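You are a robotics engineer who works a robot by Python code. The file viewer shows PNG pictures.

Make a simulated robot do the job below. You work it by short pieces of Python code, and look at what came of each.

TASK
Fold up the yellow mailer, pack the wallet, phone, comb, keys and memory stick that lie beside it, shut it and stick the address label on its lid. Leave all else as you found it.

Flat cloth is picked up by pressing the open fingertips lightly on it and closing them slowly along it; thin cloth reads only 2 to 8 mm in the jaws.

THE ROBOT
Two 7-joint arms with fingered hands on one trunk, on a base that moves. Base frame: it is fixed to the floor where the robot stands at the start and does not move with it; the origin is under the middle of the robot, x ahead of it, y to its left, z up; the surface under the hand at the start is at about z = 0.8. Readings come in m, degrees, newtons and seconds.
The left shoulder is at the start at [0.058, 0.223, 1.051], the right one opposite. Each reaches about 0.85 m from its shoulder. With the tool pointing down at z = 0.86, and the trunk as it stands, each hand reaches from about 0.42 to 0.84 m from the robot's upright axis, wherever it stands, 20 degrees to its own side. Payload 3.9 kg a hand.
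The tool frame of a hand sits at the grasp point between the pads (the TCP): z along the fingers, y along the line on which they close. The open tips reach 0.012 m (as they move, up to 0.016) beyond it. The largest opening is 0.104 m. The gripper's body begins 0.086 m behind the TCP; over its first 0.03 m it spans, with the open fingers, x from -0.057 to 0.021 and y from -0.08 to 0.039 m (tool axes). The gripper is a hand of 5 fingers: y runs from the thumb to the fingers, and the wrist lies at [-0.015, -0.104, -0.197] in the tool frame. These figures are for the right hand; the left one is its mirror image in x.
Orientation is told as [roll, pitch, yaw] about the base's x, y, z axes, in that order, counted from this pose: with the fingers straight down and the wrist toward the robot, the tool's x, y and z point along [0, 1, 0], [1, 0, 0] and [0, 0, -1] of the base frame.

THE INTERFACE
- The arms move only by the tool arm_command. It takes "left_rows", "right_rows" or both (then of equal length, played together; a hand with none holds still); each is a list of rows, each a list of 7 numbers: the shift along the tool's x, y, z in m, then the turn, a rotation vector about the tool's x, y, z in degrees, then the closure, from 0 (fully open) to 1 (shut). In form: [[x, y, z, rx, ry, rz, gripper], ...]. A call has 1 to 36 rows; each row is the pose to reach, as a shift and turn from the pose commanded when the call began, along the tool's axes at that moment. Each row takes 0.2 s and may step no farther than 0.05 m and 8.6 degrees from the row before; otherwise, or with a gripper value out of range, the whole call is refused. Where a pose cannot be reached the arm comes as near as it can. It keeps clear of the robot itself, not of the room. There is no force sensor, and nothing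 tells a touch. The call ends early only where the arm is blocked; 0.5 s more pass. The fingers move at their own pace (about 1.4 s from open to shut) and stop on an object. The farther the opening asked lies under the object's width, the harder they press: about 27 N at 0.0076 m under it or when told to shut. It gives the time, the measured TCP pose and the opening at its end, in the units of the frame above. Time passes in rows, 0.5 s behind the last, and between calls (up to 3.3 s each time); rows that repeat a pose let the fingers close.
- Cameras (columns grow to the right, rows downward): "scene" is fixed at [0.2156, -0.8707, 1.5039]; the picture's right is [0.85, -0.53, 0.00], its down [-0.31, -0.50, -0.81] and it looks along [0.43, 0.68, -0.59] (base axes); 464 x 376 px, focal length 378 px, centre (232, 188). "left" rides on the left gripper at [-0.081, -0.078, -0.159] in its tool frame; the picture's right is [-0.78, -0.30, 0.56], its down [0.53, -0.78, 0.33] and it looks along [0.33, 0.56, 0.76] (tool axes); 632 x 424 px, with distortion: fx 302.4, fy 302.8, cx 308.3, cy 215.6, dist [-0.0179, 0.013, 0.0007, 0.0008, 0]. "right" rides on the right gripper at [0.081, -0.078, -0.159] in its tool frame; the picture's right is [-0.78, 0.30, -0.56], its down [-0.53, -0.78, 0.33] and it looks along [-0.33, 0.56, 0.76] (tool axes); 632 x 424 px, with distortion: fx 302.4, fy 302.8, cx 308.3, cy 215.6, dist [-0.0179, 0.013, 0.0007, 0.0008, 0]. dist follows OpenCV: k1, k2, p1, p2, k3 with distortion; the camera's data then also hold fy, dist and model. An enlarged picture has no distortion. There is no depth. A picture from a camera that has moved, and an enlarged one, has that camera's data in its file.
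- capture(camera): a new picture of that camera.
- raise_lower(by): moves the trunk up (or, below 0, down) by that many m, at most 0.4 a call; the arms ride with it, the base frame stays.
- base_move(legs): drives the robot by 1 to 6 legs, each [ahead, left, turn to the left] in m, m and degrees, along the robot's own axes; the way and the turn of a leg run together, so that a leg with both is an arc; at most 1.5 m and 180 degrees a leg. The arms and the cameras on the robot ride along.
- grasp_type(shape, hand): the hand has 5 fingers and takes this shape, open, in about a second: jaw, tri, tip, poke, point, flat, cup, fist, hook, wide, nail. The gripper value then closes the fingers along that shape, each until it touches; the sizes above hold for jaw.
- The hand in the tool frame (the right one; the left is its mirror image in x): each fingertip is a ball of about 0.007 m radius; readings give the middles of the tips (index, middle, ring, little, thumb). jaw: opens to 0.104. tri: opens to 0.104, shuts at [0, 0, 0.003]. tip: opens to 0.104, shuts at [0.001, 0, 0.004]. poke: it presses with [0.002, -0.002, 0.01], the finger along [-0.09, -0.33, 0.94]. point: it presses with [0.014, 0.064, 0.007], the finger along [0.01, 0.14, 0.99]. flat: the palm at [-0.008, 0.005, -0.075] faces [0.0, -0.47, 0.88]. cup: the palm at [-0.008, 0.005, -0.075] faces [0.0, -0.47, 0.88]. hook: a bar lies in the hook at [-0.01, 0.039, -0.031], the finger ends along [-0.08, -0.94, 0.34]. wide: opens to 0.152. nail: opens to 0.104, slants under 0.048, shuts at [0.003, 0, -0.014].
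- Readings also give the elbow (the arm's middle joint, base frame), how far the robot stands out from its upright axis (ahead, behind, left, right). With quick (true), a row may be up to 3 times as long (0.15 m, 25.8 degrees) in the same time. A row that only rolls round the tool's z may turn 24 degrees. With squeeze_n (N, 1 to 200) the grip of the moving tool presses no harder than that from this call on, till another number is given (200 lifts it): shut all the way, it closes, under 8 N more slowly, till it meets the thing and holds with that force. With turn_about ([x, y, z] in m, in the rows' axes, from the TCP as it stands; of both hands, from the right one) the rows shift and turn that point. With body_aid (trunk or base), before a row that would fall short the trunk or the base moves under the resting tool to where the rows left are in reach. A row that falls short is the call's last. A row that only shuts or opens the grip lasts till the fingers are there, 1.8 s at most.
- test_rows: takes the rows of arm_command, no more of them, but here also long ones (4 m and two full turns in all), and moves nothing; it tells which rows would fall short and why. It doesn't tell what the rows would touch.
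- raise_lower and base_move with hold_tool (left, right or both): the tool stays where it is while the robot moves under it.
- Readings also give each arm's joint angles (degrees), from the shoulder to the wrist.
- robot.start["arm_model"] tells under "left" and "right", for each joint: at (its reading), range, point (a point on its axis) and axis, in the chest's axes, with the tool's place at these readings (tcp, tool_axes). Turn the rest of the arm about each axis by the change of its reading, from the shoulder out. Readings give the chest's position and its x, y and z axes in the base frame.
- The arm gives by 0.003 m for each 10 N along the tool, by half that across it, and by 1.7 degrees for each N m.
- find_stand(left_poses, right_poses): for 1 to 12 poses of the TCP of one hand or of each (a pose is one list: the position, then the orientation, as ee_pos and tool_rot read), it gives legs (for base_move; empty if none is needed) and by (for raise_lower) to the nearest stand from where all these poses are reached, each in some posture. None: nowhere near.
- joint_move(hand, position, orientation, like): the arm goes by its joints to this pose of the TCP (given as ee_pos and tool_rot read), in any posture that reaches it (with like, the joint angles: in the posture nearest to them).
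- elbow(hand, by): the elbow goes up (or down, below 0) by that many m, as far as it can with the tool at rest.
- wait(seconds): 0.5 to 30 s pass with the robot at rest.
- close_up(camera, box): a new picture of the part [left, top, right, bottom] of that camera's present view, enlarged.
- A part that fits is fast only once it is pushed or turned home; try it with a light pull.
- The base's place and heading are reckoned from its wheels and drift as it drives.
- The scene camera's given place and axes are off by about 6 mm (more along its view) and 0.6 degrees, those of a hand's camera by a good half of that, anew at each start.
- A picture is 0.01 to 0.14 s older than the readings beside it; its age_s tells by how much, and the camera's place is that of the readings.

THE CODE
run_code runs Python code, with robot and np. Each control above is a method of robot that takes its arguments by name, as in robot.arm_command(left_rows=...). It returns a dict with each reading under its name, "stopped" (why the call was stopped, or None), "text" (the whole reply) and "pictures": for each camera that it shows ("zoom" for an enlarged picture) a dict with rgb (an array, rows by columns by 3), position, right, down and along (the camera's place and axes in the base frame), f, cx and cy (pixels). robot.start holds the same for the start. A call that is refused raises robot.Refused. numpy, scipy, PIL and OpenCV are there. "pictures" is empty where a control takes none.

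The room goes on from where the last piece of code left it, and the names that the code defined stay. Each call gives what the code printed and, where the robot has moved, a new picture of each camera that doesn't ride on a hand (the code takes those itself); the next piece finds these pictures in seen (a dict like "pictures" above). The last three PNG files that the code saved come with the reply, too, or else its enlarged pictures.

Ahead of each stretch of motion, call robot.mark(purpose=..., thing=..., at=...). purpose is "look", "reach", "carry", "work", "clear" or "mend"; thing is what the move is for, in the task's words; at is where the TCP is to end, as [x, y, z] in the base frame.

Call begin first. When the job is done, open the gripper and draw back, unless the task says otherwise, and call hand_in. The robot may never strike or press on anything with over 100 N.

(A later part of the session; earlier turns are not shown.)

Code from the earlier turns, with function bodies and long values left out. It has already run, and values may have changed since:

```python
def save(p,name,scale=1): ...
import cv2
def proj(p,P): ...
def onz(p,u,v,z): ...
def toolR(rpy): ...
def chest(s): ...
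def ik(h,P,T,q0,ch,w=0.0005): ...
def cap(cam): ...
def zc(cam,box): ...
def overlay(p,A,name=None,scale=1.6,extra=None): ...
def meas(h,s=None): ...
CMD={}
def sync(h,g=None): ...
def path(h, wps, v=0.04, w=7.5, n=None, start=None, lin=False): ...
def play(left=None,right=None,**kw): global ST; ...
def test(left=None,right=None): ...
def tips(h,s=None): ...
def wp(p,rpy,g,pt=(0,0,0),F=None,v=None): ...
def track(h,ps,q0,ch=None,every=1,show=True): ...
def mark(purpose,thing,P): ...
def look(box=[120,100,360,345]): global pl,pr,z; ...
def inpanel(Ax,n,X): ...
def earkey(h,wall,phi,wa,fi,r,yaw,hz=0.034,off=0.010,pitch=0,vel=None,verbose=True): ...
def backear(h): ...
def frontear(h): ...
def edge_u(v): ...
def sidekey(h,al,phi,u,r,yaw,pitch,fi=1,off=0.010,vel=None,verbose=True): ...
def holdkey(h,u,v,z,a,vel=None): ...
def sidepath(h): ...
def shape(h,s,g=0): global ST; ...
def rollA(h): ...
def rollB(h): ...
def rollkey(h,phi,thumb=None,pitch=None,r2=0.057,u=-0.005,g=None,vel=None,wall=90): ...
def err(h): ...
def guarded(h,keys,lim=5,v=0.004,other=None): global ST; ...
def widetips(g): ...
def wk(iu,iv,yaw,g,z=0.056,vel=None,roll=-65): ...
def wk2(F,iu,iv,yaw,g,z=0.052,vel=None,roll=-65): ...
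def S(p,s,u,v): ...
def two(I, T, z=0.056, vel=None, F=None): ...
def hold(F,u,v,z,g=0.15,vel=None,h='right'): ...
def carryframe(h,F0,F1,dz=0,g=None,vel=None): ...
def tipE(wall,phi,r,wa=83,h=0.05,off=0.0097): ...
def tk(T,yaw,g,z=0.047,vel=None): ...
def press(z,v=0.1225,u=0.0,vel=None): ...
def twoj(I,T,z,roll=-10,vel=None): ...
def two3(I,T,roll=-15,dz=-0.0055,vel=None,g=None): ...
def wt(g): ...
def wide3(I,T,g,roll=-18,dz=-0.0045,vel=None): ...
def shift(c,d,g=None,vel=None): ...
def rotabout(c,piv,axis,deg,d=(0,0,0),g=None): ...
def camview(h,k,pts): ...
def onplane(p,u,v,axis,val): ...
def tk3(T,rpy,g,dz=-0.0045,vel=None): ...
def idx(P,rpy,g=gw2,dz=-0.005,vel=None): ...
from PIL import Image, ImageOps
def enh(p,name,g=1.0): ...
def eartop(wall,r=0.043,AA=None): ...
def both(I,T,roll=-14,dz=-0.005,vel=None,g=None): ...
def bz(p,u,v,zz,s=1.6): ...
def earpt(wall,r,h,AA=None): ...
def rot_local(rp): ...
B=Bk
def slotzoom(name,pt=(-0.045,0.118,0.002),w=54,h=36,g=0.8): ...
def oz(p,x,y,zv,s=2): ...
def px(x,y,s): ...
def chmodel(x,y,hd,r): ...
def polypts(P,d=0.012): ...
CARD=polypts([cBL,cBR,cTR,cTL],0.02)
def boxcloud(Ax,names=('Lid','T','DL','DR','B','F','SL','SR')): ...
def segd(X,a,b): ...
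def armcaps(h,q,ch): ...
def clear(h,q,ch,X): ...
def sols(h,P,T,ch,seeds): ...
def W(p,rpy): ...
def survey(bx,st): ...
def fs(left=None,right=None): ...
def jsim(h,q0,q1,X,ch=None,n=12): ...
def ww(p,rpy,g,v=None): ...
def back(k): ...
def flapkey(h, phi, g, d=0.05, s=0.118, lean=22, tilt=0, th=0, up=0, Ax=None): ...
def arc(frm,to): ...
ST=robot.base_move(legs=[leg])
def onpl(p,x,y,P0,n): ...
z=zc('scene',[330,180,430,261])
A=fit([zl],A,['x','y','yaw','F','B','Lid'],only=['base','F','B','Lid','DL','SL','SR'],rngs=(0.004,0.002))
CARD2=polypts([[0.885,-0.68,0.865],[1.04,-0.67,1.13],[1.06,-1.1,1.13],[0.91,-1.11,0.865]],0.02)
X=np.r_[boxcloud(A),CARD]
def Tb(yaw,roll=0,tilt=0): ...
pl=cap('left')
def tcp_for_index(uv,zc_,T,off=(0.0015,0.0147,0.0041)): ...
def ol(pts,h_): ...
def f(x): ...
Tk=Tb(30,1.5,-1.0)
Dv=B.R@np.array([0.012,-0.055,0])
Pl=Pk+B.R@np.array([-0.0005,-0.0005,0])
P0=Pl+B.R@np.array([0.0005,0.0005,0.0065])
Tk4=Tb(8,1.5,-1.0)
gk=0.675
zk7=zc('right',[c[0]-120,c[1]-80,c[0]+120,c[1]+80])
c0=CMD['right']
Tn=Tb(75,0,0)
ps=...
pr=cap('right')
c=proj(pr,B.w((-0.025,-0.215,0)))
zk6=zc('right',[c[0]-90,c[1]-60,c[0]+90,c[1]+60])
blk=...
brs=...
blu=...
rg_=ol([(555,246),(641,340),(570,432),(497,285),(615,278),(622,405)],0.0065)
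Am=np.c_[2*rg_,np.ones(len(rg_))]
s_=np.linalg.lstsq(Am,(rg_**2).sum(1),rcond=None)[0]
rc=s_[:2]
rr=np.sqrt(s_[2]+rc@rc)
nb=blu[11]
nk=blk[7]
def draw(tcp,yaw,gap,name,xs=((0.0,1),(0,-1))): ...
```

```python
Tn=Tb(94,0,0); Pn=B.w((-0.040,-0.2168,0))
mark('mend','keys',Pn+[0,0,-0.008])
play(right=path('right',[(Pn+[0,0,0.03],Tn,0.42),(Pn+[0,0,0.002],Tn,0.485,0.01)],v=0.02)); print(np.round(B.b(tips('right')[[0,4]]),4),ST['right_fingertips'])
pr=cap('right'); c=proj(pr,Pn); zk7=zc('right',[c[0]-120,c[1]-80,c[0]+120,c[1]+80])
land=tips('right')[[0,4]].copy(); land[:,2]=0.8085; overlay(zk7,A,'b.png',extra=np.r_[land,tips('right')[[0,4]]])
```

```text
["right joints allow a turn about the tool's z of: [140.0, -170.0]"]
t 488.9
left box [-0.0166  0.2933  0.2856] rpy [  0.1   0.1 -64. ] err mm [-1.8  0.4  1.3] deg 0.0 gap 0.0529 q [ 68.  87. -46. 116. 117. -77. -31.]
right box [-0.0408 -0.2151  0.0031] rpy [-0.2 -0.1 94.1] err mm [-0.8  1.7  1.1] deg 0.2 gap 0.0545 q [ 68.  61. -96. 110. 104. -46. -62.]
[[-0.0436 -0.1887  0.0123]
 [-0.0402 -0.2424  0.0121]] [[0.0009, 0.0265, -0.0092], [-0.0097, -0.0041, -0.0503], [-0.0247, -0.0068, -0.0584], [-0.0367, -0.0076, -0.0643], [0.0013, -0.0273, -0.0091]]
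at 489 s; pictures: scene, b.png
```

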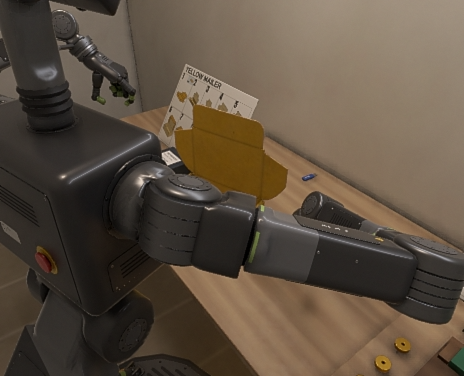

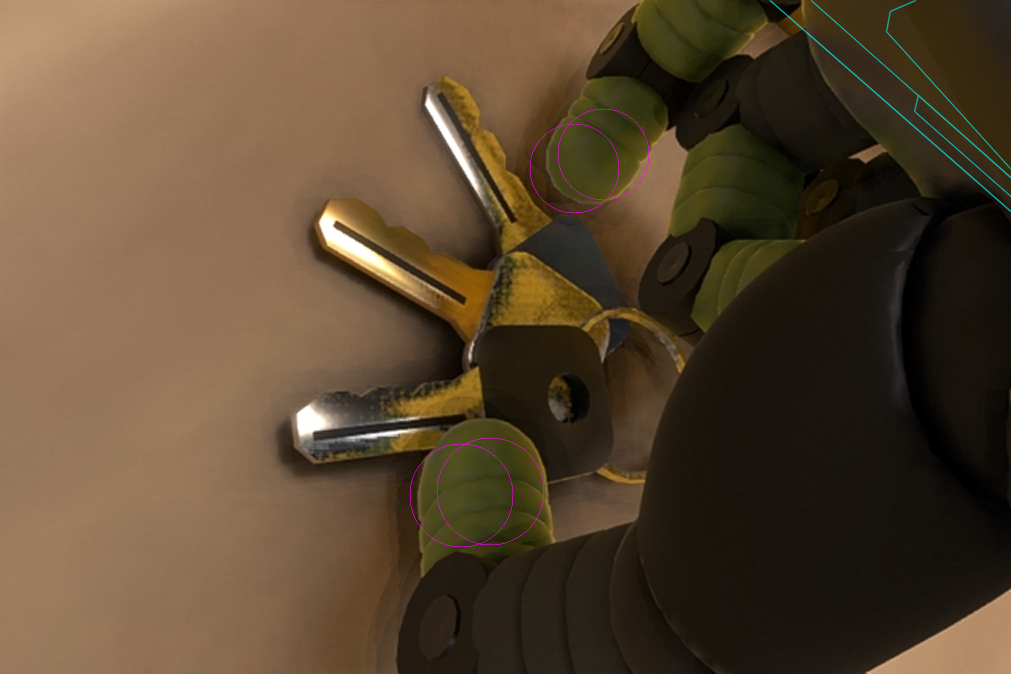

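```python
c0=CMD['right']
play(right=[(c0[0],Tn,0.44)]); print(np.round(B.b(tips('right')[[0,4]]),4),ST['right_fingertips'])
pr=cap('right'); c=proj(pr,Pn); zk7=zc('right',[c[0]-120,c[1]-80,c[0]+120,c[1]+80])
land=tips('right')[[0,4]].copy(); land[:,2]=0.8085; overlay(zk7,A,'b.png',extra=np.r_[land,tips('right')[[0,4]]])
```

```text
["right joints allow a turn about the tool's z of: [140.0, -170.0]"]
t 489.5
left box [-0.0166  0.2933  0.2857] rpy [  0.1   0.1 -64. ] err mm [-1.8  0.4  1.4] deg 0.0 gap 0.0529 q [ 68.  87. -46. 116. 117. -77. -31.]
right box [-0.041  -0.215   0.0033] rpy [-0.2 -0.1 94.1] err mm [-1.   1.8  1.3] deg 0.2 gap 0.0575 q [ 68.  61. -96. 110. 104. -46. -62.]
[[-0.0439 -0.1793  0.0097]
 [-0.0388 -0.2521  0.0103]] [[0.0003, 0.0358, -0.0063], [-0.0096, -0.0039, -0.0472], [-0.0242, -0.007, -0.0543], [-0.0365, -0.0082, -0.0618], [0.0004, -0.0371, -0.0071]]
at 490 s; pictures: scene, b.png
```

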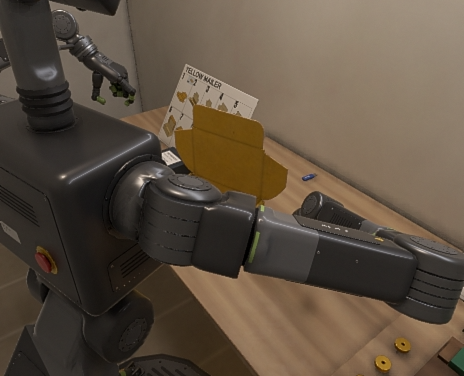

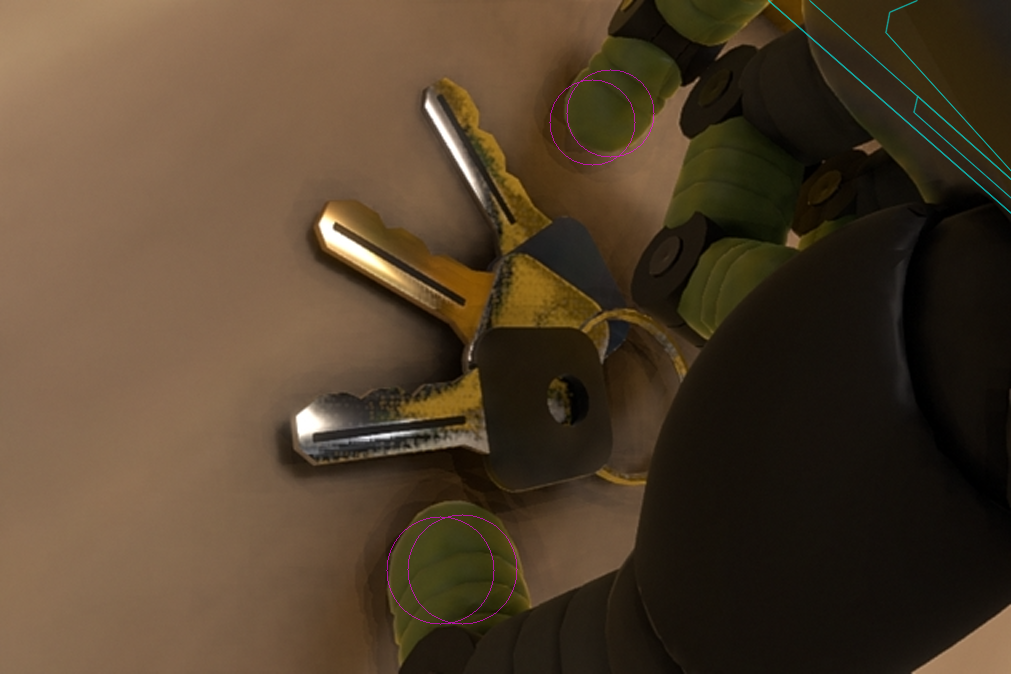

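```python
Pn2=Pn+B.R@np.array([0.0008,0,0])
play(right=[(Pn2+[0,0,-0.004],Tn,0.44),(Pn2+[0,0,-0.0065],Tn,0.475),(Pn2+[0,0,-0.0105],Tn,0.515)]); print(np.round(B.b(tips('right')[[0,4]]),4),ST['right_fingertips'])
play(right=[(Pn2+[0,0,-0.0115],Tn,1.0)]*4,squeeze_n=5); print(np.round(B.b(tips('right')[[0,4]]),4),ST['right_fingertips'])
pr=cap('right'); c=proj(pr,Pn); zk7=zc('right',[c[0]-120,c[1]-80,c[0]+120,c[1]+80]); enh(zk7,'a.png',0.7)
```

```text
["right joints allow a turn about the tool's z of: [140.0, -170.0]"]
t 490.6
left box [-0.017   0.2933  0.2856] rpy [  0.2   0.1 -64. ] err mm [-2.2  0.4  1.3] deg 0.1 gap 0.0529 q [ 68.  87. -46. 116. 117. -77. -31.]
right box [-0.0396 -0.2149 -0.007 ] rpy [-0.3 -0.1 94.1] err mm [-0.4  1.9  3.5] deg 0.3 gap 0.0398 q [ 67.  60. -96. 108. 104. -45. -64.]
[[-0.043  -0.1898  0.0041]
 [-0.0382 -0.2399  0.0044]] [[0.0015, 0.0252, -0.0111], [-0.0095, -0.0036, -0.051], [-0.0255, -0.0072, -0.0591], [-0.036, -0.0082, -0.0655], [0.0003, -0.0251, -0.0114]]
["right joints allow a turn about the tool's z of: [140.0, -170.0]"]
t 491.6
left box [-0.0167  0.2933  0.2857] rpy [  0.2   0.1 -64. ] err mm [-1.9  0.4  1.4] deg 0.1 gap 0.0529 q [ 68.  87. -46. 116. 117. -77. -31.]
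right box [-0.0404 -0.2164 -0.0078] rpy [-0.3 -0.1 94.1] err mm [-1.2  0.4  3.7] deg 0.3 gap 0.0356 q [ 67.  60. -96. 108. 104. -45. -64.]
[[-0.0439 -0.1909  0.0061]
 [-0.0393 -0.2421  0.0067]] [[0.0016, 0.0257, -0.0139], [-0.0096, -0.0032, -0.0561], [-0.0258, -0.0057, -0.0625], [-0.0359, -0.0063, -0.0688], [0.0006, -0.0257, -0.0145]]
at 492 s; pictures: scene, a.png
```

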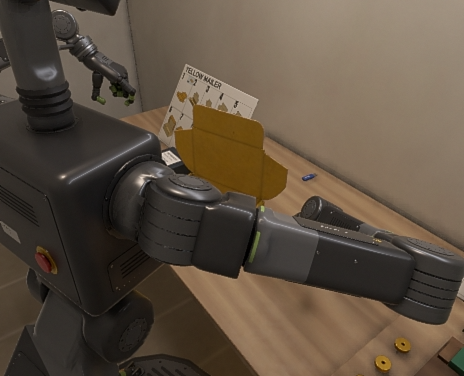

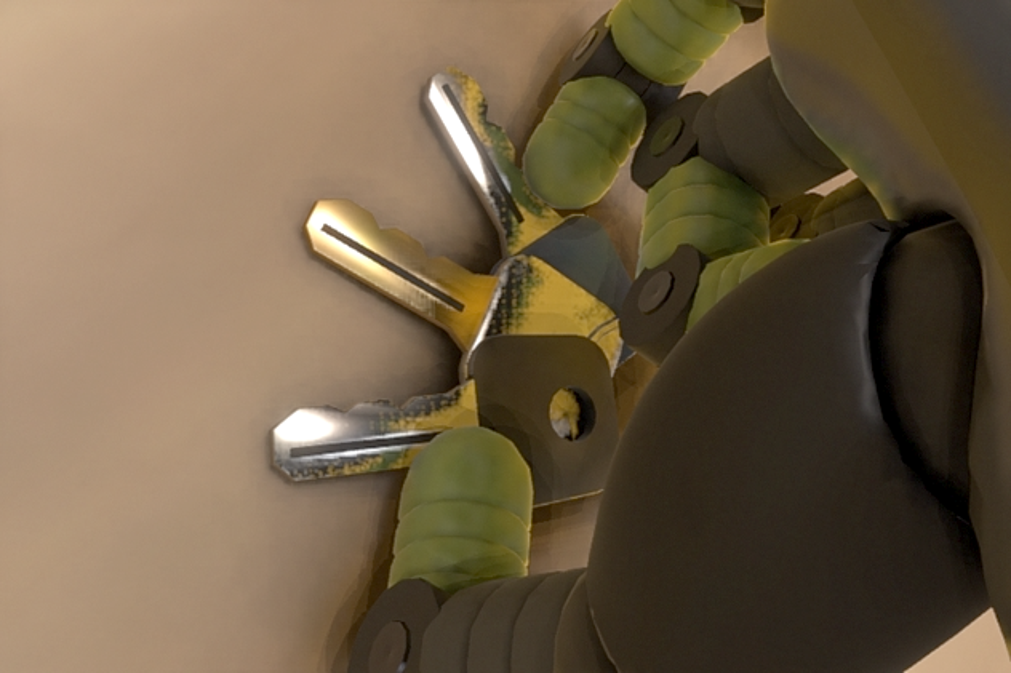

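```python
P=CMD['right'][0]
play(right=[(P+[0,0,d],Tn,1.0) for d in (0.004,0.012,0.020,0.028)]); print(np.round(B.b(tips('right')[[0,4]]),4),ST['right_fingertips'])
pr=cap('right'); zk8=zc('right',[c[0]-120,c[1]-80,c[0]+120,c[1]+80]); enh(zk8,'b.png',0.7)
```

```text
["right joints allow a turn about the tool's z of: [180.0, -160.0]"]
t 492.8
left box [-0.0167  0.2933  0.2857] rpy [  0.1   0.1 -64. ] err mm [-1.9  0.4  1.4] deg 0.0 gap 0.0529 q [ 68.  87. -46. 116. 117. -77. -31.]
right box [-0.0399 -0.2159  0.0182] rpy [-0.2 -0.1 94. ] err mm [-0.7  0.9  1.7] deg 0.2 gap 0.0356 q [ 69.  62. -94. 111. 104. -48. -61.]
[[-0.0433 -0.1904  0.0321]
 [-0.0388 -0.2416  0.0327]] [[0.0016, 0.0257, -0.0139], [-0.0081, -0.0031, -0.0566], [-0.0254, -0.0048, -0.064], [-0.0371, -0.0069, -0.069], [0.0006, -0.0257, -0.0145]]
at 493 s; pictures: scene, b.png
```

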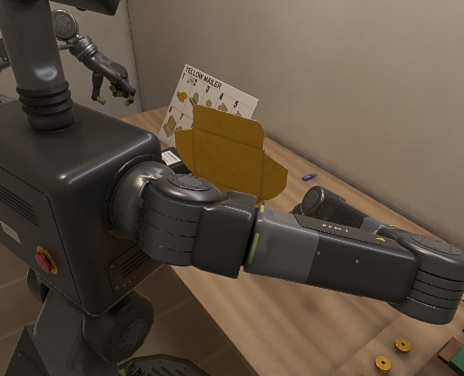

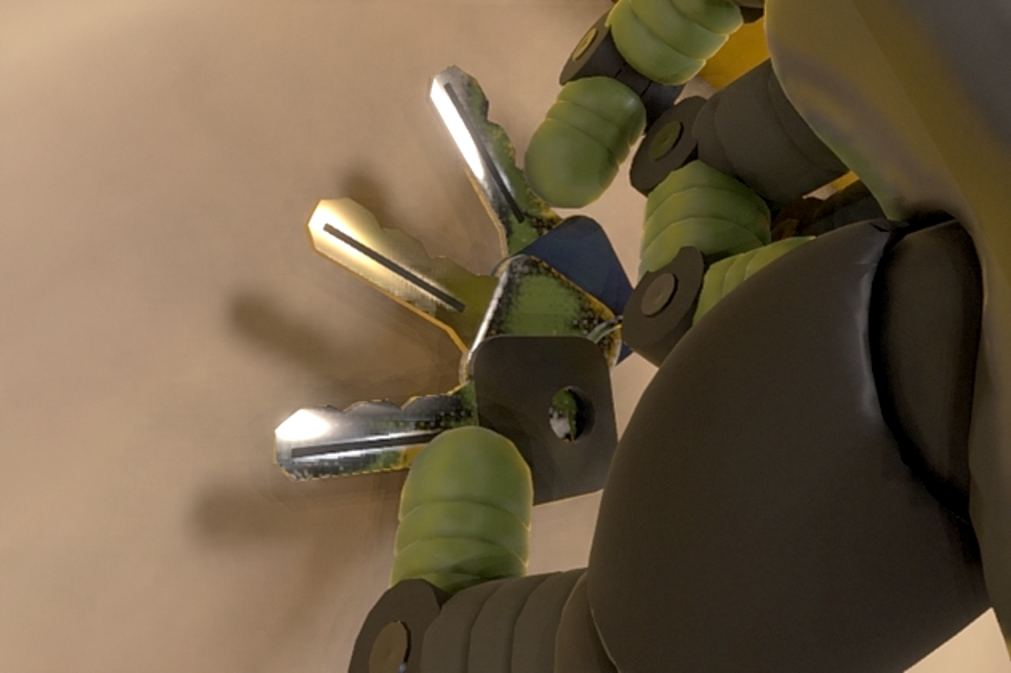

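```python
mark('carry','keys',B.w((-0.003,0.032,0.028)))
ps=path('right',[wp((-0.038,-0.208,0.075),(0,0,92),1.0,v=0.024),wp((-0.028,-0.14,0.108),(0,0,88),1.0),wp((-0.01,-0.0,0.10),(0,0,80),1.0),wp((-0.003,0.03,0.06),(0,0,78),1.0,v=0.022),wp((-0.003,0.031,0.027),(0,0,78),1.0,v=0.011)],v=0.034)
qs=track('right',ps,ST['right_joint angles'],show=False); cl_=[clear('right',q,chest(ST),X)[0] for q in qs]; print(cl_,np.round(qs[-1])); test(right=ps)
if min(cl_)>0.018: play(right=ps)
look(); enh(pr,'b.png',0.7); c=proj(pl,B.w((0,0,0.03))); zl=zc('left',[c[0]-135,c[1]-90,c[0]+135,c[1]+90]); enh(zl,'a.png',0.7)
```

```text
[0.072, 0.071, 0.067, 0.057, 0.052, 0.048, 0.045, 0.041, 0.038, 0.035, 0.032, 0.03, 0.032, 0.03, 0.03] [ 73.  23. -97. 103.  68. -43.   4.]
15 rows: every row is in reach
right fingertips at the last pose, as now bent (base frame): [[0.581, -0.11, 0.847], [0.597, -0.135, 0.89], [0.613, -0.134, 0.897], [0.625, -0.134, 0.902], [0.592, -0.16, 0.848]]
["right joints allow a turn about the tool's z of: [160.0, -170.0]"]
t 497.0
left box [-0.0156  0.2931  0.2852] rpy [  0.1   0.1 -64. ] err mm [-0.8  0.1  0.9] deg 0.0 gap 0.0529 q [ 68.  87. -47. 116. 117. -77. -31.]
right box [-0.004   0.032   0.0284] rpy [-0.2 -0.1 78. ] err mm [-1.   1.   1.4] deg 0.2 gap 0.0356 q [ 74.  24. -98. 104.  66. -42.   6.]
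at 497 s; pictures: scene, b.png, a.png
```

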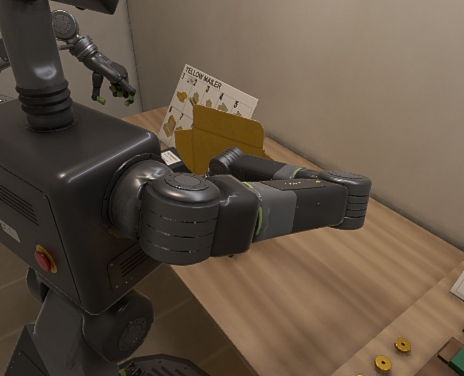

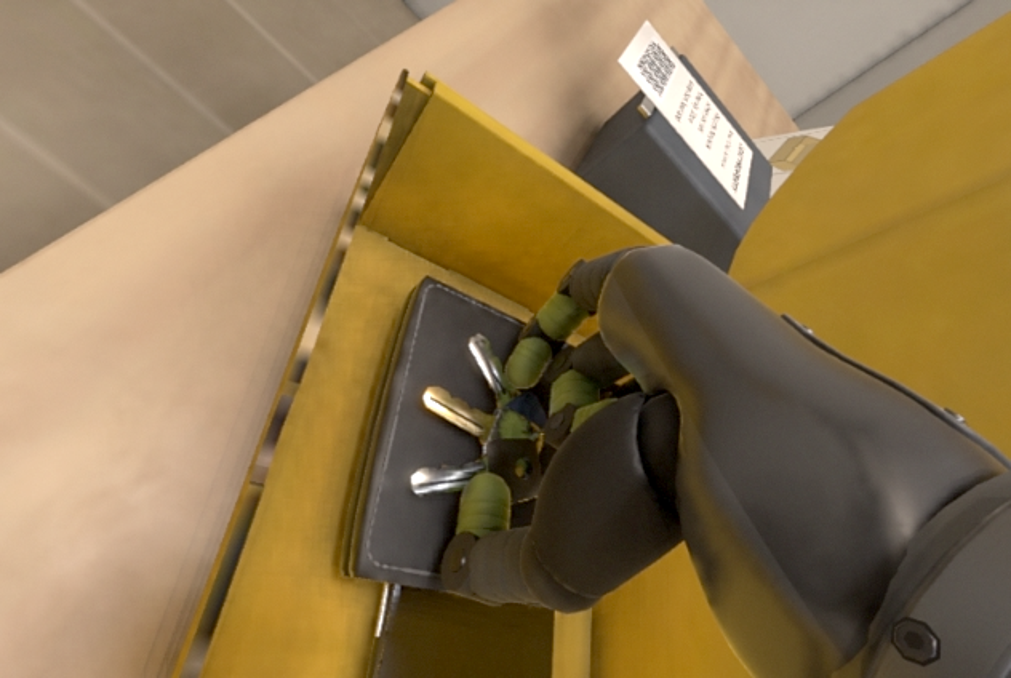

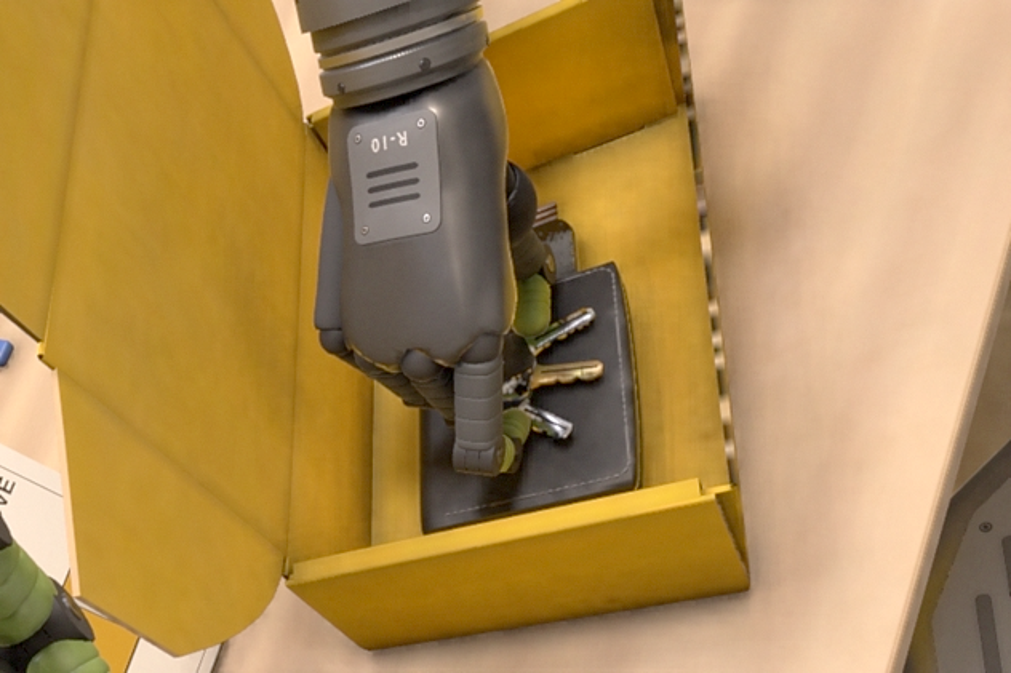

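```python
c0=CMD['right']; mark('clear','keys',B.w((-0.01,0,0.12)))
play(right=[(c0[0],c0[1],0.51)],squeeze_n=200); print(ST['right_fingertips'])
look(); enh(pr,'b.png',0.7)
stP=np.array([0.989,-0.1415,0.801]); Ts=toolR((-20,0,87))
k1=ww((0.80,-0.47,1.03),(-10,0,85),0.6)
ps1=path('right',[wp((-0.006,0.03,0.07),(0,0,78),0.51,v=0.025),wp((-0.02,0.0,0.125),(0,0,75),0.51),wp((-0.035,-0.2,0.18),(0,0,68),0.51),k1],v=0.048)
qs=track('right',ps1,ST['right_joint angles'],show=False); print([clear('right',q,chest(ST),X)[0] for q in qs])
chl=chmodel(0.27,-0.3259,21.7,0.0); k2=(k1[0]-[0,0,0.13],k1[1],0.6)
q2=ik('right',k2[0],k2[1],qs[-1],chl)[0]
ps2=path('right',[ww((0.93,-0.39,0.89),(-15,0,87),0.7),ww((0.985,-0.24,0.87),(-20,0,87),0.72),(stP+[0,-0.005,0.03],Ts,0.72),(stP+[0,0,-0.005],Ts,0.72)],start=k2,v=0.045)
qs2=track('right',ps2,q2,ch=chl,every=3); print([clear('right',q,chl,X) for q in qs2]); print([clear('right',q,chl,CARD2)[0] for q in qs2])
```

```text
["right joints allow a turn about the tool's z of: [160.0, -170.0]"]
t 498.6
left box [-0.0156  0.2931  0.2852] rpy [  0.1   0.1 -64. ] err mm [-0.8  0.1  0.9] deg 0.0 gap 0.0529 q [ 68.  87. -47. 116. 117. -77. -31.]
right box [-0.0044  0.0324  0.0284] rpy [-0.2 -0.1 78. ] err mm [-1.4  1.4  1.4] deg 0.2 gap 0.0503 q [ 74.  24. -98. 104.  66. -42.   6.]
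[[0.0008, 0.033, -0.0118], [-0.0084, -0.0045, -0.0472], [-0.0244, -0.0057, -0.0578], [-0.0362, -0.0085, -0.0629], [0.0001, -0.0332, -0.0133]]
[0.034, 0.034, 0.043, 0.055, 0.064, 0.069, 0.084, 0.1, 0.114, 0.131, 0.151, 0.174, 0.199]
0 [ 96.  78. -78. 106. 106. -62. -42.] err 0.000 0.0 margin 38 elbow [-0.25 -0.56  0.25] wrist [ 0.03 -0.45  0.29]
3 [ 96.  59. -79.  86. 102. -60. -47.] err 0.000 0.0 margin 55 elbow [-0.15 -0.52  0.24] wrist [ 0.13 -0.41  0.28]
6 [ 97.  40. -82.  70.  95. -55. -44.] err 0.000 0.0 margin 60 elbow [-0.06 -0.44  0.24] wrist [ 0.21 -0.32  0.26]
9 [ 95.  19. -84.  51.  92. -50. -44.] err 0.000 0.0 margin 42 elbow [-0.01 -0.34  0.22] wrist [ 0.26 -0.21  0.22]
10 [ 91.  17. -84.  48.  92. -46. -46.] err 0.000 0.0 margin 40 elbow [-0.01 -0.33  0.2 ] wrist [ 0.27 -0.21  0.18]
[(0.154, 'hand'), (0.154, 'hand'), (0.156, 'hand'), (0.148, 'cam'), (0.123, 'cam'), (0.099, 'cam'), (0.082, 'cam'), (0.076, 'cam'), (0.088, 'cam'), (0.067, 'fore2'), (0.059, 'fore2')]
[0.167, 0.152, 0.145, 0.145, 0.151, 0.158, 0.172, 0.192, 0.212, 0.232, 0.235]
at 499 s; pictures: scene, b.png
```

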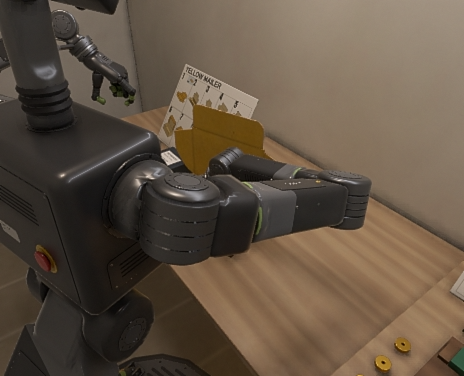

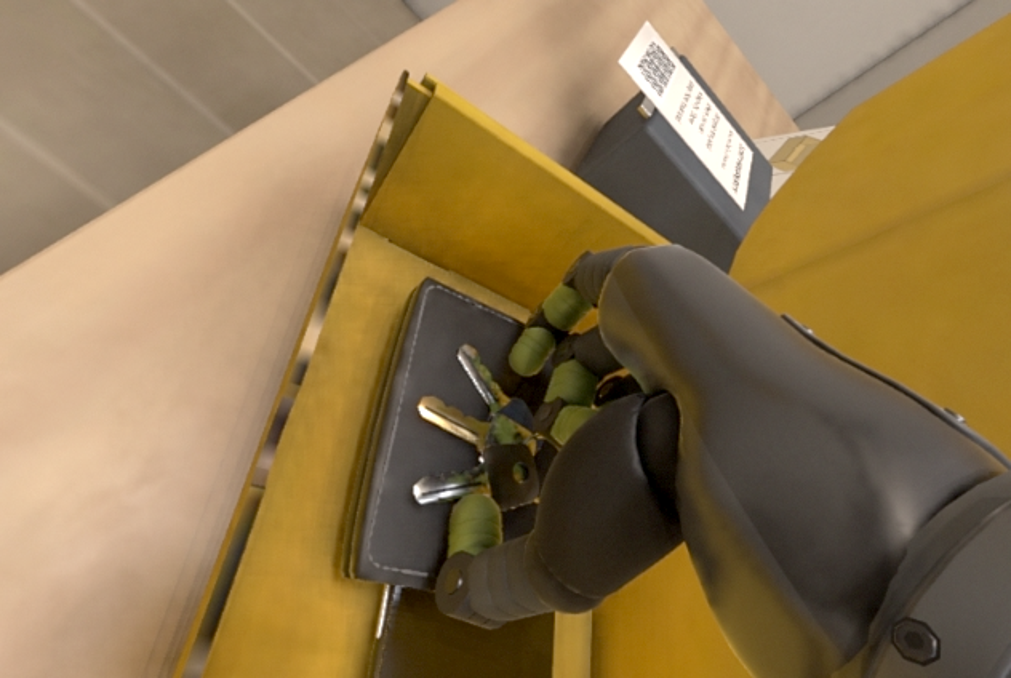

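```python
play(right=ps1)
pl=cap('left'); c=proj(pl,B.w((0,0,0.03))); zl=zc('left',[c[0]-135,c[1]-90,c[0]+135,c[1]+90]); overlay(zl,A,'a.png')
mark('reach','memory stick',stP)
ST=robot.raise_lower(by=-0.13); print(ST['text']); sync('left'); sync('right')
```

```text
["right joints allow a turn about the tool's z of: [180.0, -150.0]"]
t 502.5
left box [-0.0168  0.2927  0.2856] rpy [  0.2   0.1 -64. ] err mm [-2.1 -0.2  1.3] deg 0.1 gap 0.0529 q [ 68.  87. -47. 116. 117. -76. -31.]
right box [ 0.0509 -0.3619  0.2298] rpy [-10.   -0.2  61.2] err mm [-4.2 -0.4  3.4] deg 0.2 gap 0.041 q [ 88.  79. -79. 108. 107. -62. -40.]
t: 504.7
left_ee_pos: [0.4706, 0.0995, 0.9594]
left_tool_rot: [0.3, 0.0, -40.4]
left_finger_gap: 0.0529
left_shape: nail
left_fingertips: [[0.0, 0.033, -0.0104], [0.0092, -0.0037, -0.0466], [0.0247, -0.0066, -0.0565], [0.0359, -0.0079, -0.0621], [-0.0001, -0.0347, -0.0114]]
left_joint angles: [53.0, 99.4, -25.8, 122.6, 126.0, -70.1, -35.1]
left_elbow: [0.1024, 0.1965, 1.093]
right_ee_pos: [0.7991, -0.4692, 0.9011]
right_tool_rot: [-10.0, -0.2, 84.9]
right_finger_gap: 0.0411
right_shape: nail
right_fingertips: [[0.0014, 0.0266, -0.0143], [-0.0084, -0.0045, -0.0472], [-0.0255, -0.0065, -0.0555], [-0.0357, -0.0079, -0.0619], [0.0016, -0.0287, -0.0151]]
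right_joint angles: [64.2, 82.9, -42.1, 115.5, 104.5, -66.9, -36.6]
right_elbow: [0.58, -0.7959, 1.0287]
trunk travel left (down, up): [-0.174, 0.218]
robot x, y, heading: [0.2699, -0.3259, 21.7]
stands out: [0.49, 0.425, 0.618, 0.615]
chest position: [0.2866, -0.3221, 1.0548]
chest axes: [[0.9151, 0.3662, -0.1687], [-0.3715, 0.9284, -0.0001], [0.1566, 0.0627, 0.9857]]
at 505 s; pictures: scene, a.png
```

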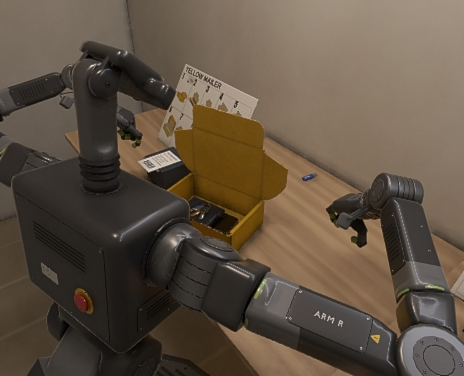

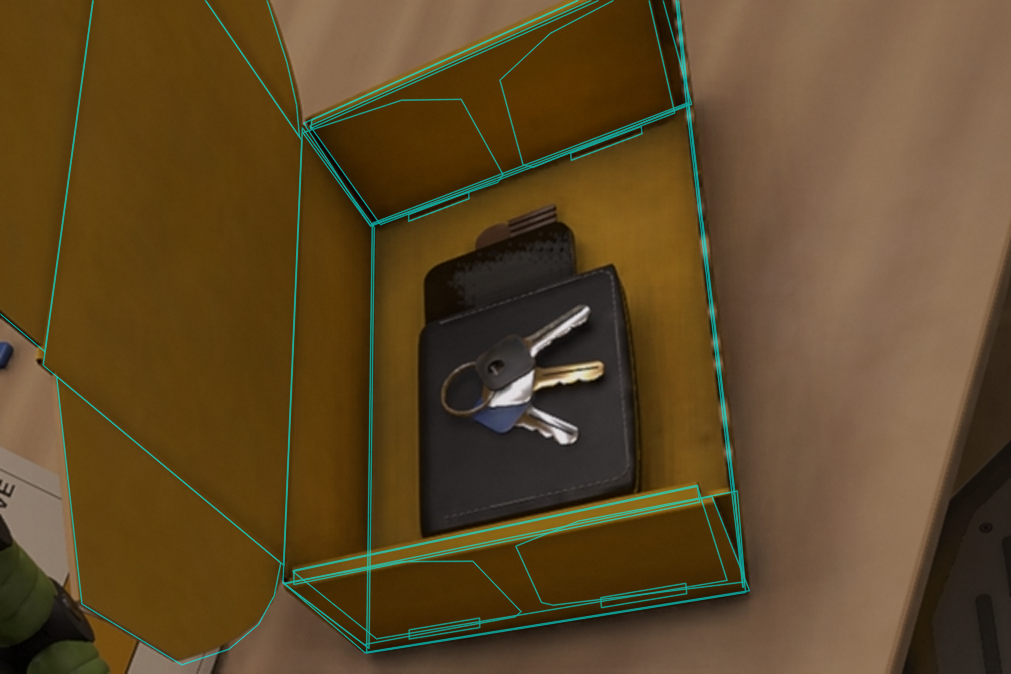

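```python
X=np.r_[boxcloud(A),CARD]; ch=chest(ST)
for roll in (-10,-15,-20):
    Ts=toolR((roll,0,87))
    ps2=path('right',[ww((0.93,-0.39,0.885),(roll,0,87),0.68),ww((0.985,-0.25,0.86),(roll,0,87),0.7),(stP+[0,-0.003,0.03],Ts,0.7),(stP+[0,0,-0.006],Ts,0.7)],v=0.045)
    qs2=track('right',ps2,ST['right_joint angles'],show=False); print(roll,np.round(qs2[-1]),[clear('right',q,ch,X) for q in qs2[-4:]]); test(right=ps2)
```

```text
-10 [ 88.   6. -57.  24.  82. -62. -60.] [(0.101, 'cam'), (0.069, 'fore2'), (0.042, 'fore'), (0.033, 'fore')]
12 rows: every row is in reach
right fingertips at the last pose, as now bent (base frame): [[0.986, -0.115, 0.809], [0.988, -0.147, 0.843], [1.003, -0.15, 0.854], [1.012, -0.152, 0.863], [0.983, -0.171, 0.81]]
-15 [ 85.  11. -59.  37.  77. -59. -54.] [(0.089, 'cam'), (0.072, 'fore2'), (0.052, 'fore2'), (0.046, 'fore2')]
12 rows: every row is in reach
right fingertips at the last pose, as now bent (base frame): [[0.985, -0.115, 0.809], [0.984, -0.146, 0.843], [0.998, -0.15, 0.855], [1.006, -0.151, 0.865], [0.982, -0.171, 0.81]]
-20 [ 82.  14. -59.  46.  71. -56. -49.] [(0.078, 'cam'), (0.07, 'fore2'), (0.053, 'fore2'), (0.048, 'fore2')]
12 rows: every row is in reach
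right fingertips at the last pose, as now bent (base frame): [[0.984, -0.115, 0.808], [0.98, -0.146, 0.843], [0.992, -0.15, 0.856], [1.0, -0.151, 0.866], [0.981, -0.171, 0.809]]
at 505 s; pictures: scene
```

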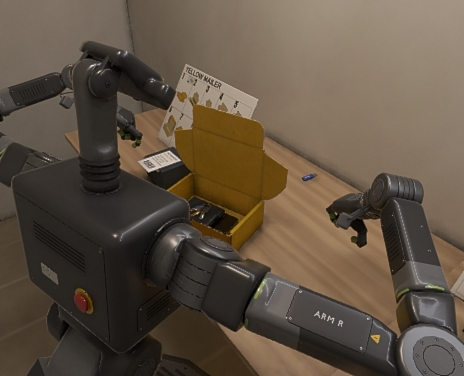

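```python
Ts=toolR((-15,0,87))
ps2=path('right',[ww((0.93,-0.39,0.885),(-15,0,87),0.68),ww((0.985,-0.25,0.86),(-15,0,87),0.7),(stP+[-0.002,-0.003,0.028],Ts,0.7,0.03)],v=0.045)
play(right=ps2); print(ST['right_fingertips'],ST['right_elbow'],clear('right',np.array(ST['right_joint angles']),chest(ST),X))
look([230,120,370,233]); c=proj(pr,stP); zk7=zc('right',[c[0]-90,c[1]-60,c[0]+90,c[1]+60]); enh(zk7,'b.png',0.8); save(z,'c.png',2)
```

```text
["right joints allow a turn about the tool's z of: [130.0, -10.0]"]
t 507.4
left box [-0.0151  0.2931  0.1556] rpy [  0.1   0.1 -64. ] err mm [ 1.9  0.6 -0.2] deg 0.2 gap 0.0529 q [ 55.  99. -28. 123. 126. -71. -34.]
right box [ 0.357  -0.138   0.0252] rpy [-14.7   0.4  63.6] err mm [-0.4  0.8 -0.2] deg 0.6 gap 0.0321 q [ 85.  12. -53.  43.  71. -65. -50.]
[[0.0014, 0.0236, -0.014], [-0.0084, -0.0045, -0.0472], [-0.0255, -0.0065, -0.0555], [-0.0368, -0.0087, -0.0615], [0.0021, -0.0229, -0.0154]] [0.7229, -0.4461, 0.9782] (0.05, 'fore2')
at 507 s; pictures: scene, b.png, c.png
```

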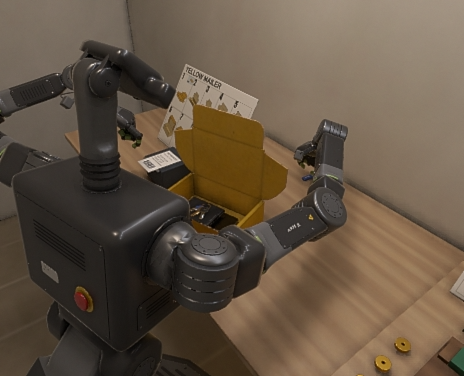

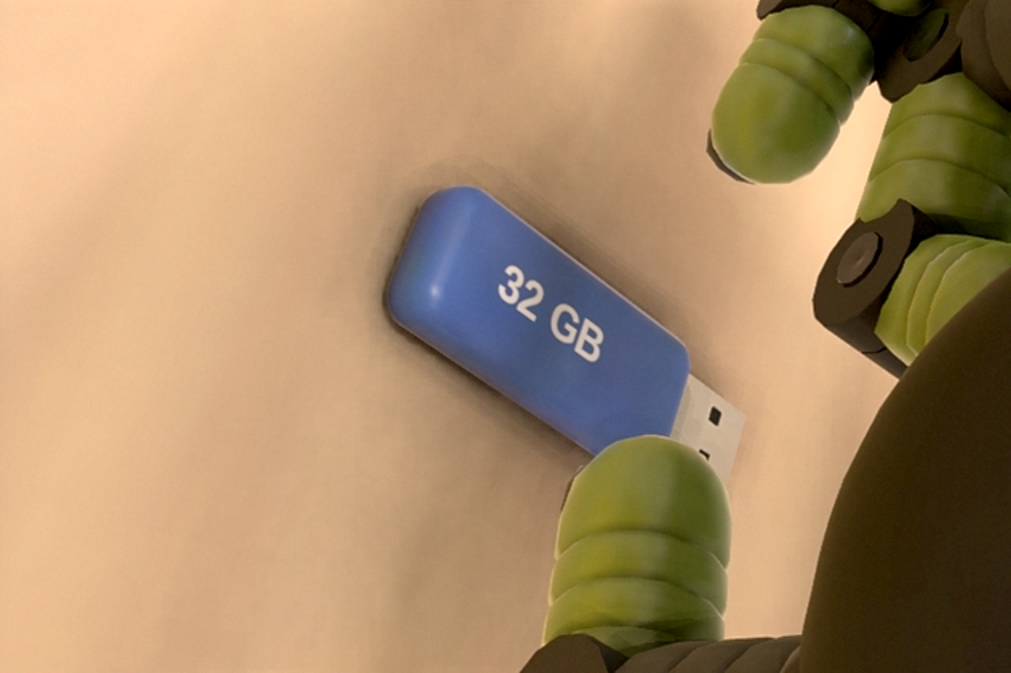

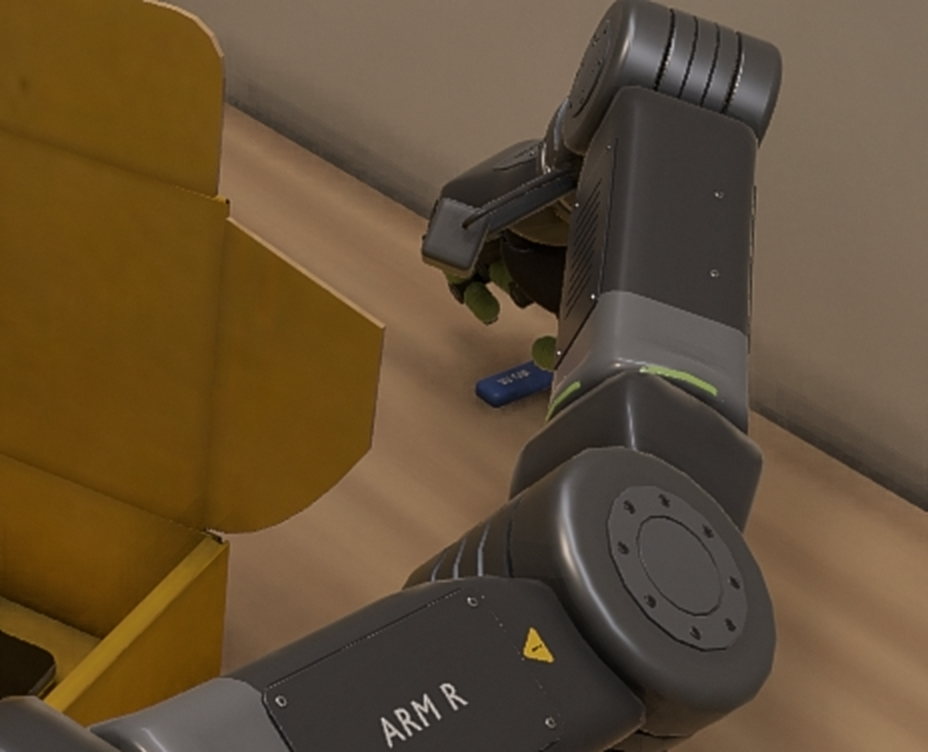

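```python
for x,y,h_ in [(485,192,.006),(680,343,.006),(400,325,.002),(592,453,.002),(405,245,.005),(680,405,.006),(735,450,.006)]: print(np.round(onz(zk7,*px(x,y,1.6),0.801+h_),4))
print(np.round(tips('right')[[0,4]],4), proj(zk7,tips('right')[[0,4]])*1.6)
```

```text
[ 0.9737 -0.1308  0.807 ]
[ 1.0112 -0.1315  0.807 ]
[ 0.9721 -0.1488  0.803 ]
[ 1.0059 -0.149   0.803 ]
[ 0.9668 -0.1417  0.806 ]
[ 1.0143 -0.1387  0.807 ]
[ 1.0264 -0.1394  0.807 ]
[[ 0.9825 -0.12    0.8418]
 [ 0.9793 -0.1664  0.8433]] [[778.5768 112.7485]
 [654.7938 500.7897]]
at 507 s; pictures: none, as the robot has not moved
```

```python
c0=CMD['right']; Ts=toolR((-16,0,89)); P=c0[0]+np.array([0.011,0.003,-0.036])
ps=path('right',[(P+[0,0,0.014],Ts,0.71,0.012),(P,Ts,0.72,0.007)])
test(right=ps); play(right=ps); print(np.round(tips('right')[[0,4]],4),clear('right',np.array(ST['right_joint angles']),chest(ST),X))
pr=cap('right'); c=proj(pr,stP); zk7=zc('right',[c[0]-90,c[1]-60,c[0]+90,c[1]+60]); enh(zk7,'a.png',0.8)
```

```text
5 rows: every row is in reach
right fingertips at the last pose, as now bent (base frame): [[0.992, -0.119, 0.806], [0.993, -0.146, 0.841], [1.006, -0.15, 0.853], [1.015, -0.151, 0.863], [0.991, -0.165, 0.807]]
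["right joints allow a turn about the tool's z of: [130.0, -10.0]"]
t 508.8
left box [-0.0151  0.2933  0.1555] rpy [  0.1   0.1 -64. ] err mm [ 1.9  0.8 -0.3] deg 0.2 gap 0.0529 q [ 55.  99. -28. 123. 126. -71. -35.]
right box [ 0.3692 -0.1401 -0.0102] rpy [-16.2   0.1  65.4] err mm [0.5 0.3 0.4] deg 0.2 gap 0.0303 q [ 84.   9. -52.  35.  72. -61. -59.]
[[ 0.993  -0.119   0.8064]
 [ 0.9916 -0.1638  0.8076]] (0.043, 'fore')
at 509 s; pictures: scene, a.png
```

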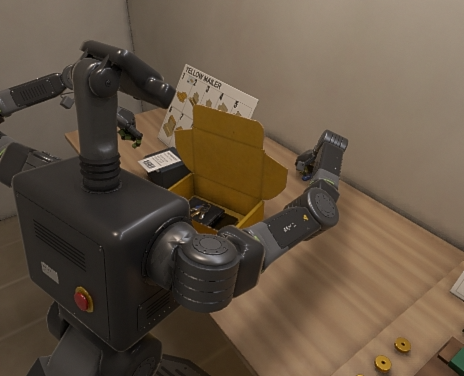

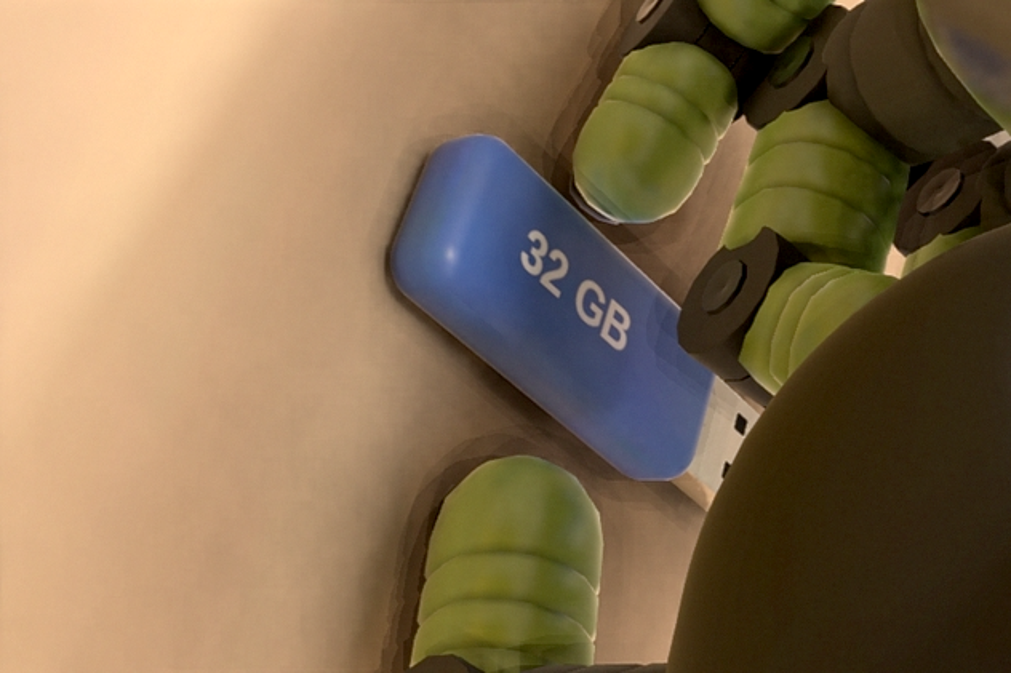

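```python
P2=P+[0,0.001,-0.003]
play(right=[(P2,Ts,0.72)]); print(np.round(tips('right')[[0,4]],4))
play(right=[(P2,Ts,1.0)]*4,squeeze_n=5); print(np.round(tips('right')[[0,4]],4),ST['right_fingertips'])
mark('carry','memory stick',B.w((0.0,-0.045,0.01)))
play(right=[(P2+[-d*0.1,0,d],Ts,1.0) for d in (0.004,0.012,0.020,0.028)]); print(np.round(tips('right')[[0,4]],4),ST['right_fingertips'])
pr=cap('right'); zk8=zc('right',[c[0]-90,c[1]-60,c[0]+90,c[1]+60]); enh(zk8,'b.png',0.8)
```

```text
["right joints allow a turn about the tool's z of: [130.0, -10.0]"]
t 509.2
left box [-0.0153  0.2931  0.1556] rpy [  0.1   0.1 -64. ] err mm [ 1.7  0.6 -0.2] deg 0.2 gap 0.0529 q [ 55.  99. -28. 123. 125. -71. -35.]
right box [ 0.3696 -0.139  -0.0093] rpy [-16.3  -0.2  65.4] err mm [0.5 0.6 4.3] deg 0.4 gap 0.03 q [ 84.   9. -52.  35.  72. -60. -59.]
[[ 0.992  -0.1188  0.8082]
 [ 0.9915 -0.1626  0.8084]]
["right joints allow a turn about the tool's z of: [130.0, -10.0]"]
t 510.5
left box [-0.0151  0.2931  0.1553] rpy [  0.1   0.1 -64. ] err mm [ 1.9  0.6 -0.5] deg 0.2 gap 0.0529 q [ 55.  99. -27. 123. 125. -71. -34.]
right box [ 0.3703 -0.1374 -0.0096] rpy [-16.2  -0.3  65.5] err mm [1.2 2.2 4. ] deg 0.4 gap 0.0166 q [ 84.   9. -52.  34.  72. -60. -59.]
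[[ 0.9917 -0.1247  0.8072]
 [ 0.9906 -0.1539  0.808 ]] [[0.0027, 0.0133, -0.0145], [-0.0083, -0.004, -0.0503], [-0.0248, -0.0071, -0.058], [-0.0359, -0.0077, -0.0632], [0.0032, -0.0159, -0.0156]]
["right joints allow a turn about the tool's z of: [130.0, -10.0]"]
t 512.4
left box [-0.0149  0.2932  0.1555] rpy [  0.1   0.1 -64. ] err mm [ 2.1  0.7 -0.3] deg 0.2 gap 0.0529 q [ 55.  99. -28. 123. 125. -70. -35.]
right box [ 0.3654 -0.138   0.0157] rpy [-16.2   0.1  65.5] err mm [-1.1  0.4  1.3] deg 0.3 gap 0.0135 q [ 86.  11. -54.  39.  74. -63. -55.]
[[ 0.9869 -0.1263  0.8316]
 [ 0.9867 -0.1551  0.8333]] [[0.0036, 0.0142, -0.0139], [-0.0088, -0.003, -0.0544], [-0.0252, -0.0054, -0.062], [-0.0374, -0.0073, -0.067], [0.0029, -0.0146, -0.0154]]
at 512 s; pictures: scene, b.png
```

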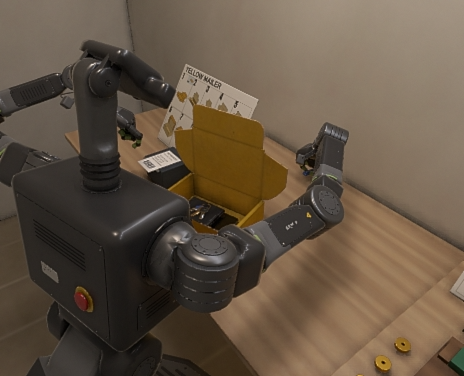

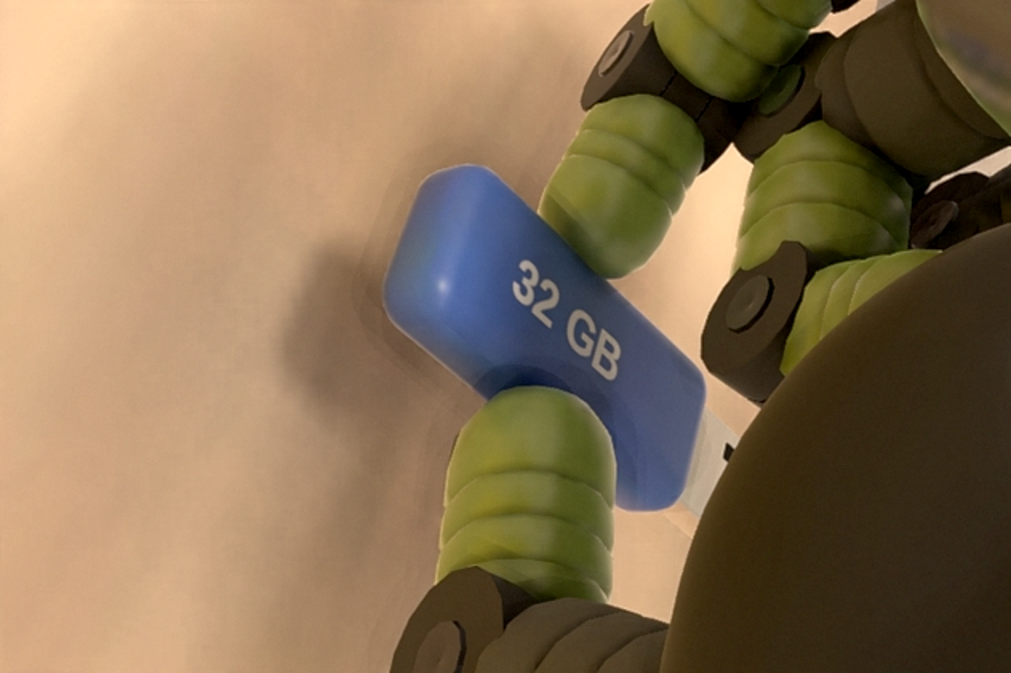

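```python
Tpl=Tb(32,-16,0)
ps=path('right',[ww((0.975,-0.25,0.85),(-16,0,88),1.0,0.035),ww((0.90,-0.40,0.875),(-16,0,82),1.0),(B.w((0.04,-0.33,0.10)),Tb(48,-16,0),1.0),(B.w((-0.005,-0.2,0.115)),Tb(38,-16,0),1.0),(B.w((-0.002,-0.075,0.10)),Tpl,1.0,0.035),(B.w((0.002,-0.052,0.05)),Tpl,1.0,0.025)],v=0.046)
pe=(B.w((0.002,-0.052,0.009)),Tpl,1.0)
qs=track('right',ps+[pe],ST['right_joint angles'],every=3); print([clear('right',q,chest(ST),X) for q in qs]); test(right=ps+[pe])
```

```text
0 [ 84.  16. -54.  45.  74. -65. -53.] err 0.000 0.0 margin 39 elbow [-0.01 -0.32  0.17] wrist [ 0.27 -0.24  0.22]
3 [ 79.  33. -51.  68.  77. -70. -46.] err 0.000 0.0 margin 45 elbow [-0.06 -0.41  0.16] wrist [ 0.22 -0.32  0.24]
6 [ 70.  55. -45.  93.  82. -71. -38.] err 0.000 0.0 margin 44 elbow [-0.15 -0.51  0.16] wrist [ 0.11 -0.4   0.26]
9 [ 63.  77. -41. 120.  85. -65. -19.] err 0.000 0.0 margin 24 elbow [-0.26 -0.56  0.21] wrist [-0.01 -0.4   0.28]
12 [ 68.  75. -41. 143.  75. -77.  15.] err 0.000 0.0 margin 1 elbow [-0.24 -0.56  0.21] wrist [-0.1  -0.31  0.3 ]
15 [  77.   36.  -48.  144.   59. -112.   42.] err 0.001 1.6 margin 0 elbow [-0.07 -0.43  0.15] wrist [-0.11 -0.17  0.31]
18 [  82.   21.  -64.  138.   49. -115.   55.] err 0.000 0.0 margin 0 elbow [-0.03 -0.35  0.16] wrist [-0.11 -0.09  0.29]
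21 [  74.   22.  -78.  136.   32. -106.   56.] err 0.000 0.0 margin 8 elbow [-0.05 -0.36  0.12] wrist [-0.11 -0.07  0.2 ]
[(0.07, 'fore2'), (0.091, 'fore2'), (0.082, 'cam'), (0.079, 'cam'), (0.086, 'cam'), (0.105, 'cam'), (0.128, 'cam'), (0.134, 'hand'), (0.127, 'hand'), (0.123, 'hand'), (0.124, 'hand'), (0.115, 'hand'), (0.093, 'hand'), (0.071, 'hand'), (0.066, 'hand'), (0.068, 'hand'), (0.07, 'hand'), (0.068, 'hand'), (0.066, 'hand'), (0.063, 'hand'), (0.062, 'hand'), (0.031, 'hand')]
22 rows: right hand would fall short: row 14, 15, 16, 17, 18 (row 14: joint 4 at its end (1 is at the shoulder); short by 0.035 m and 2.0 degrees; another posture of the arm reaches the last pose; with body_aid the robot looks for a place from which the rows are in reach)
right fingertips at the last pose, as now bent (base frame): [[0.628, -0.195, 0.824], [0.619, -0.209, 0.867], [0.628, -0.219, 0.879], [0.636, -0.225, 0.887], [0.612, -0.218, 0.826]]
at 512 s; pictures: scene
```

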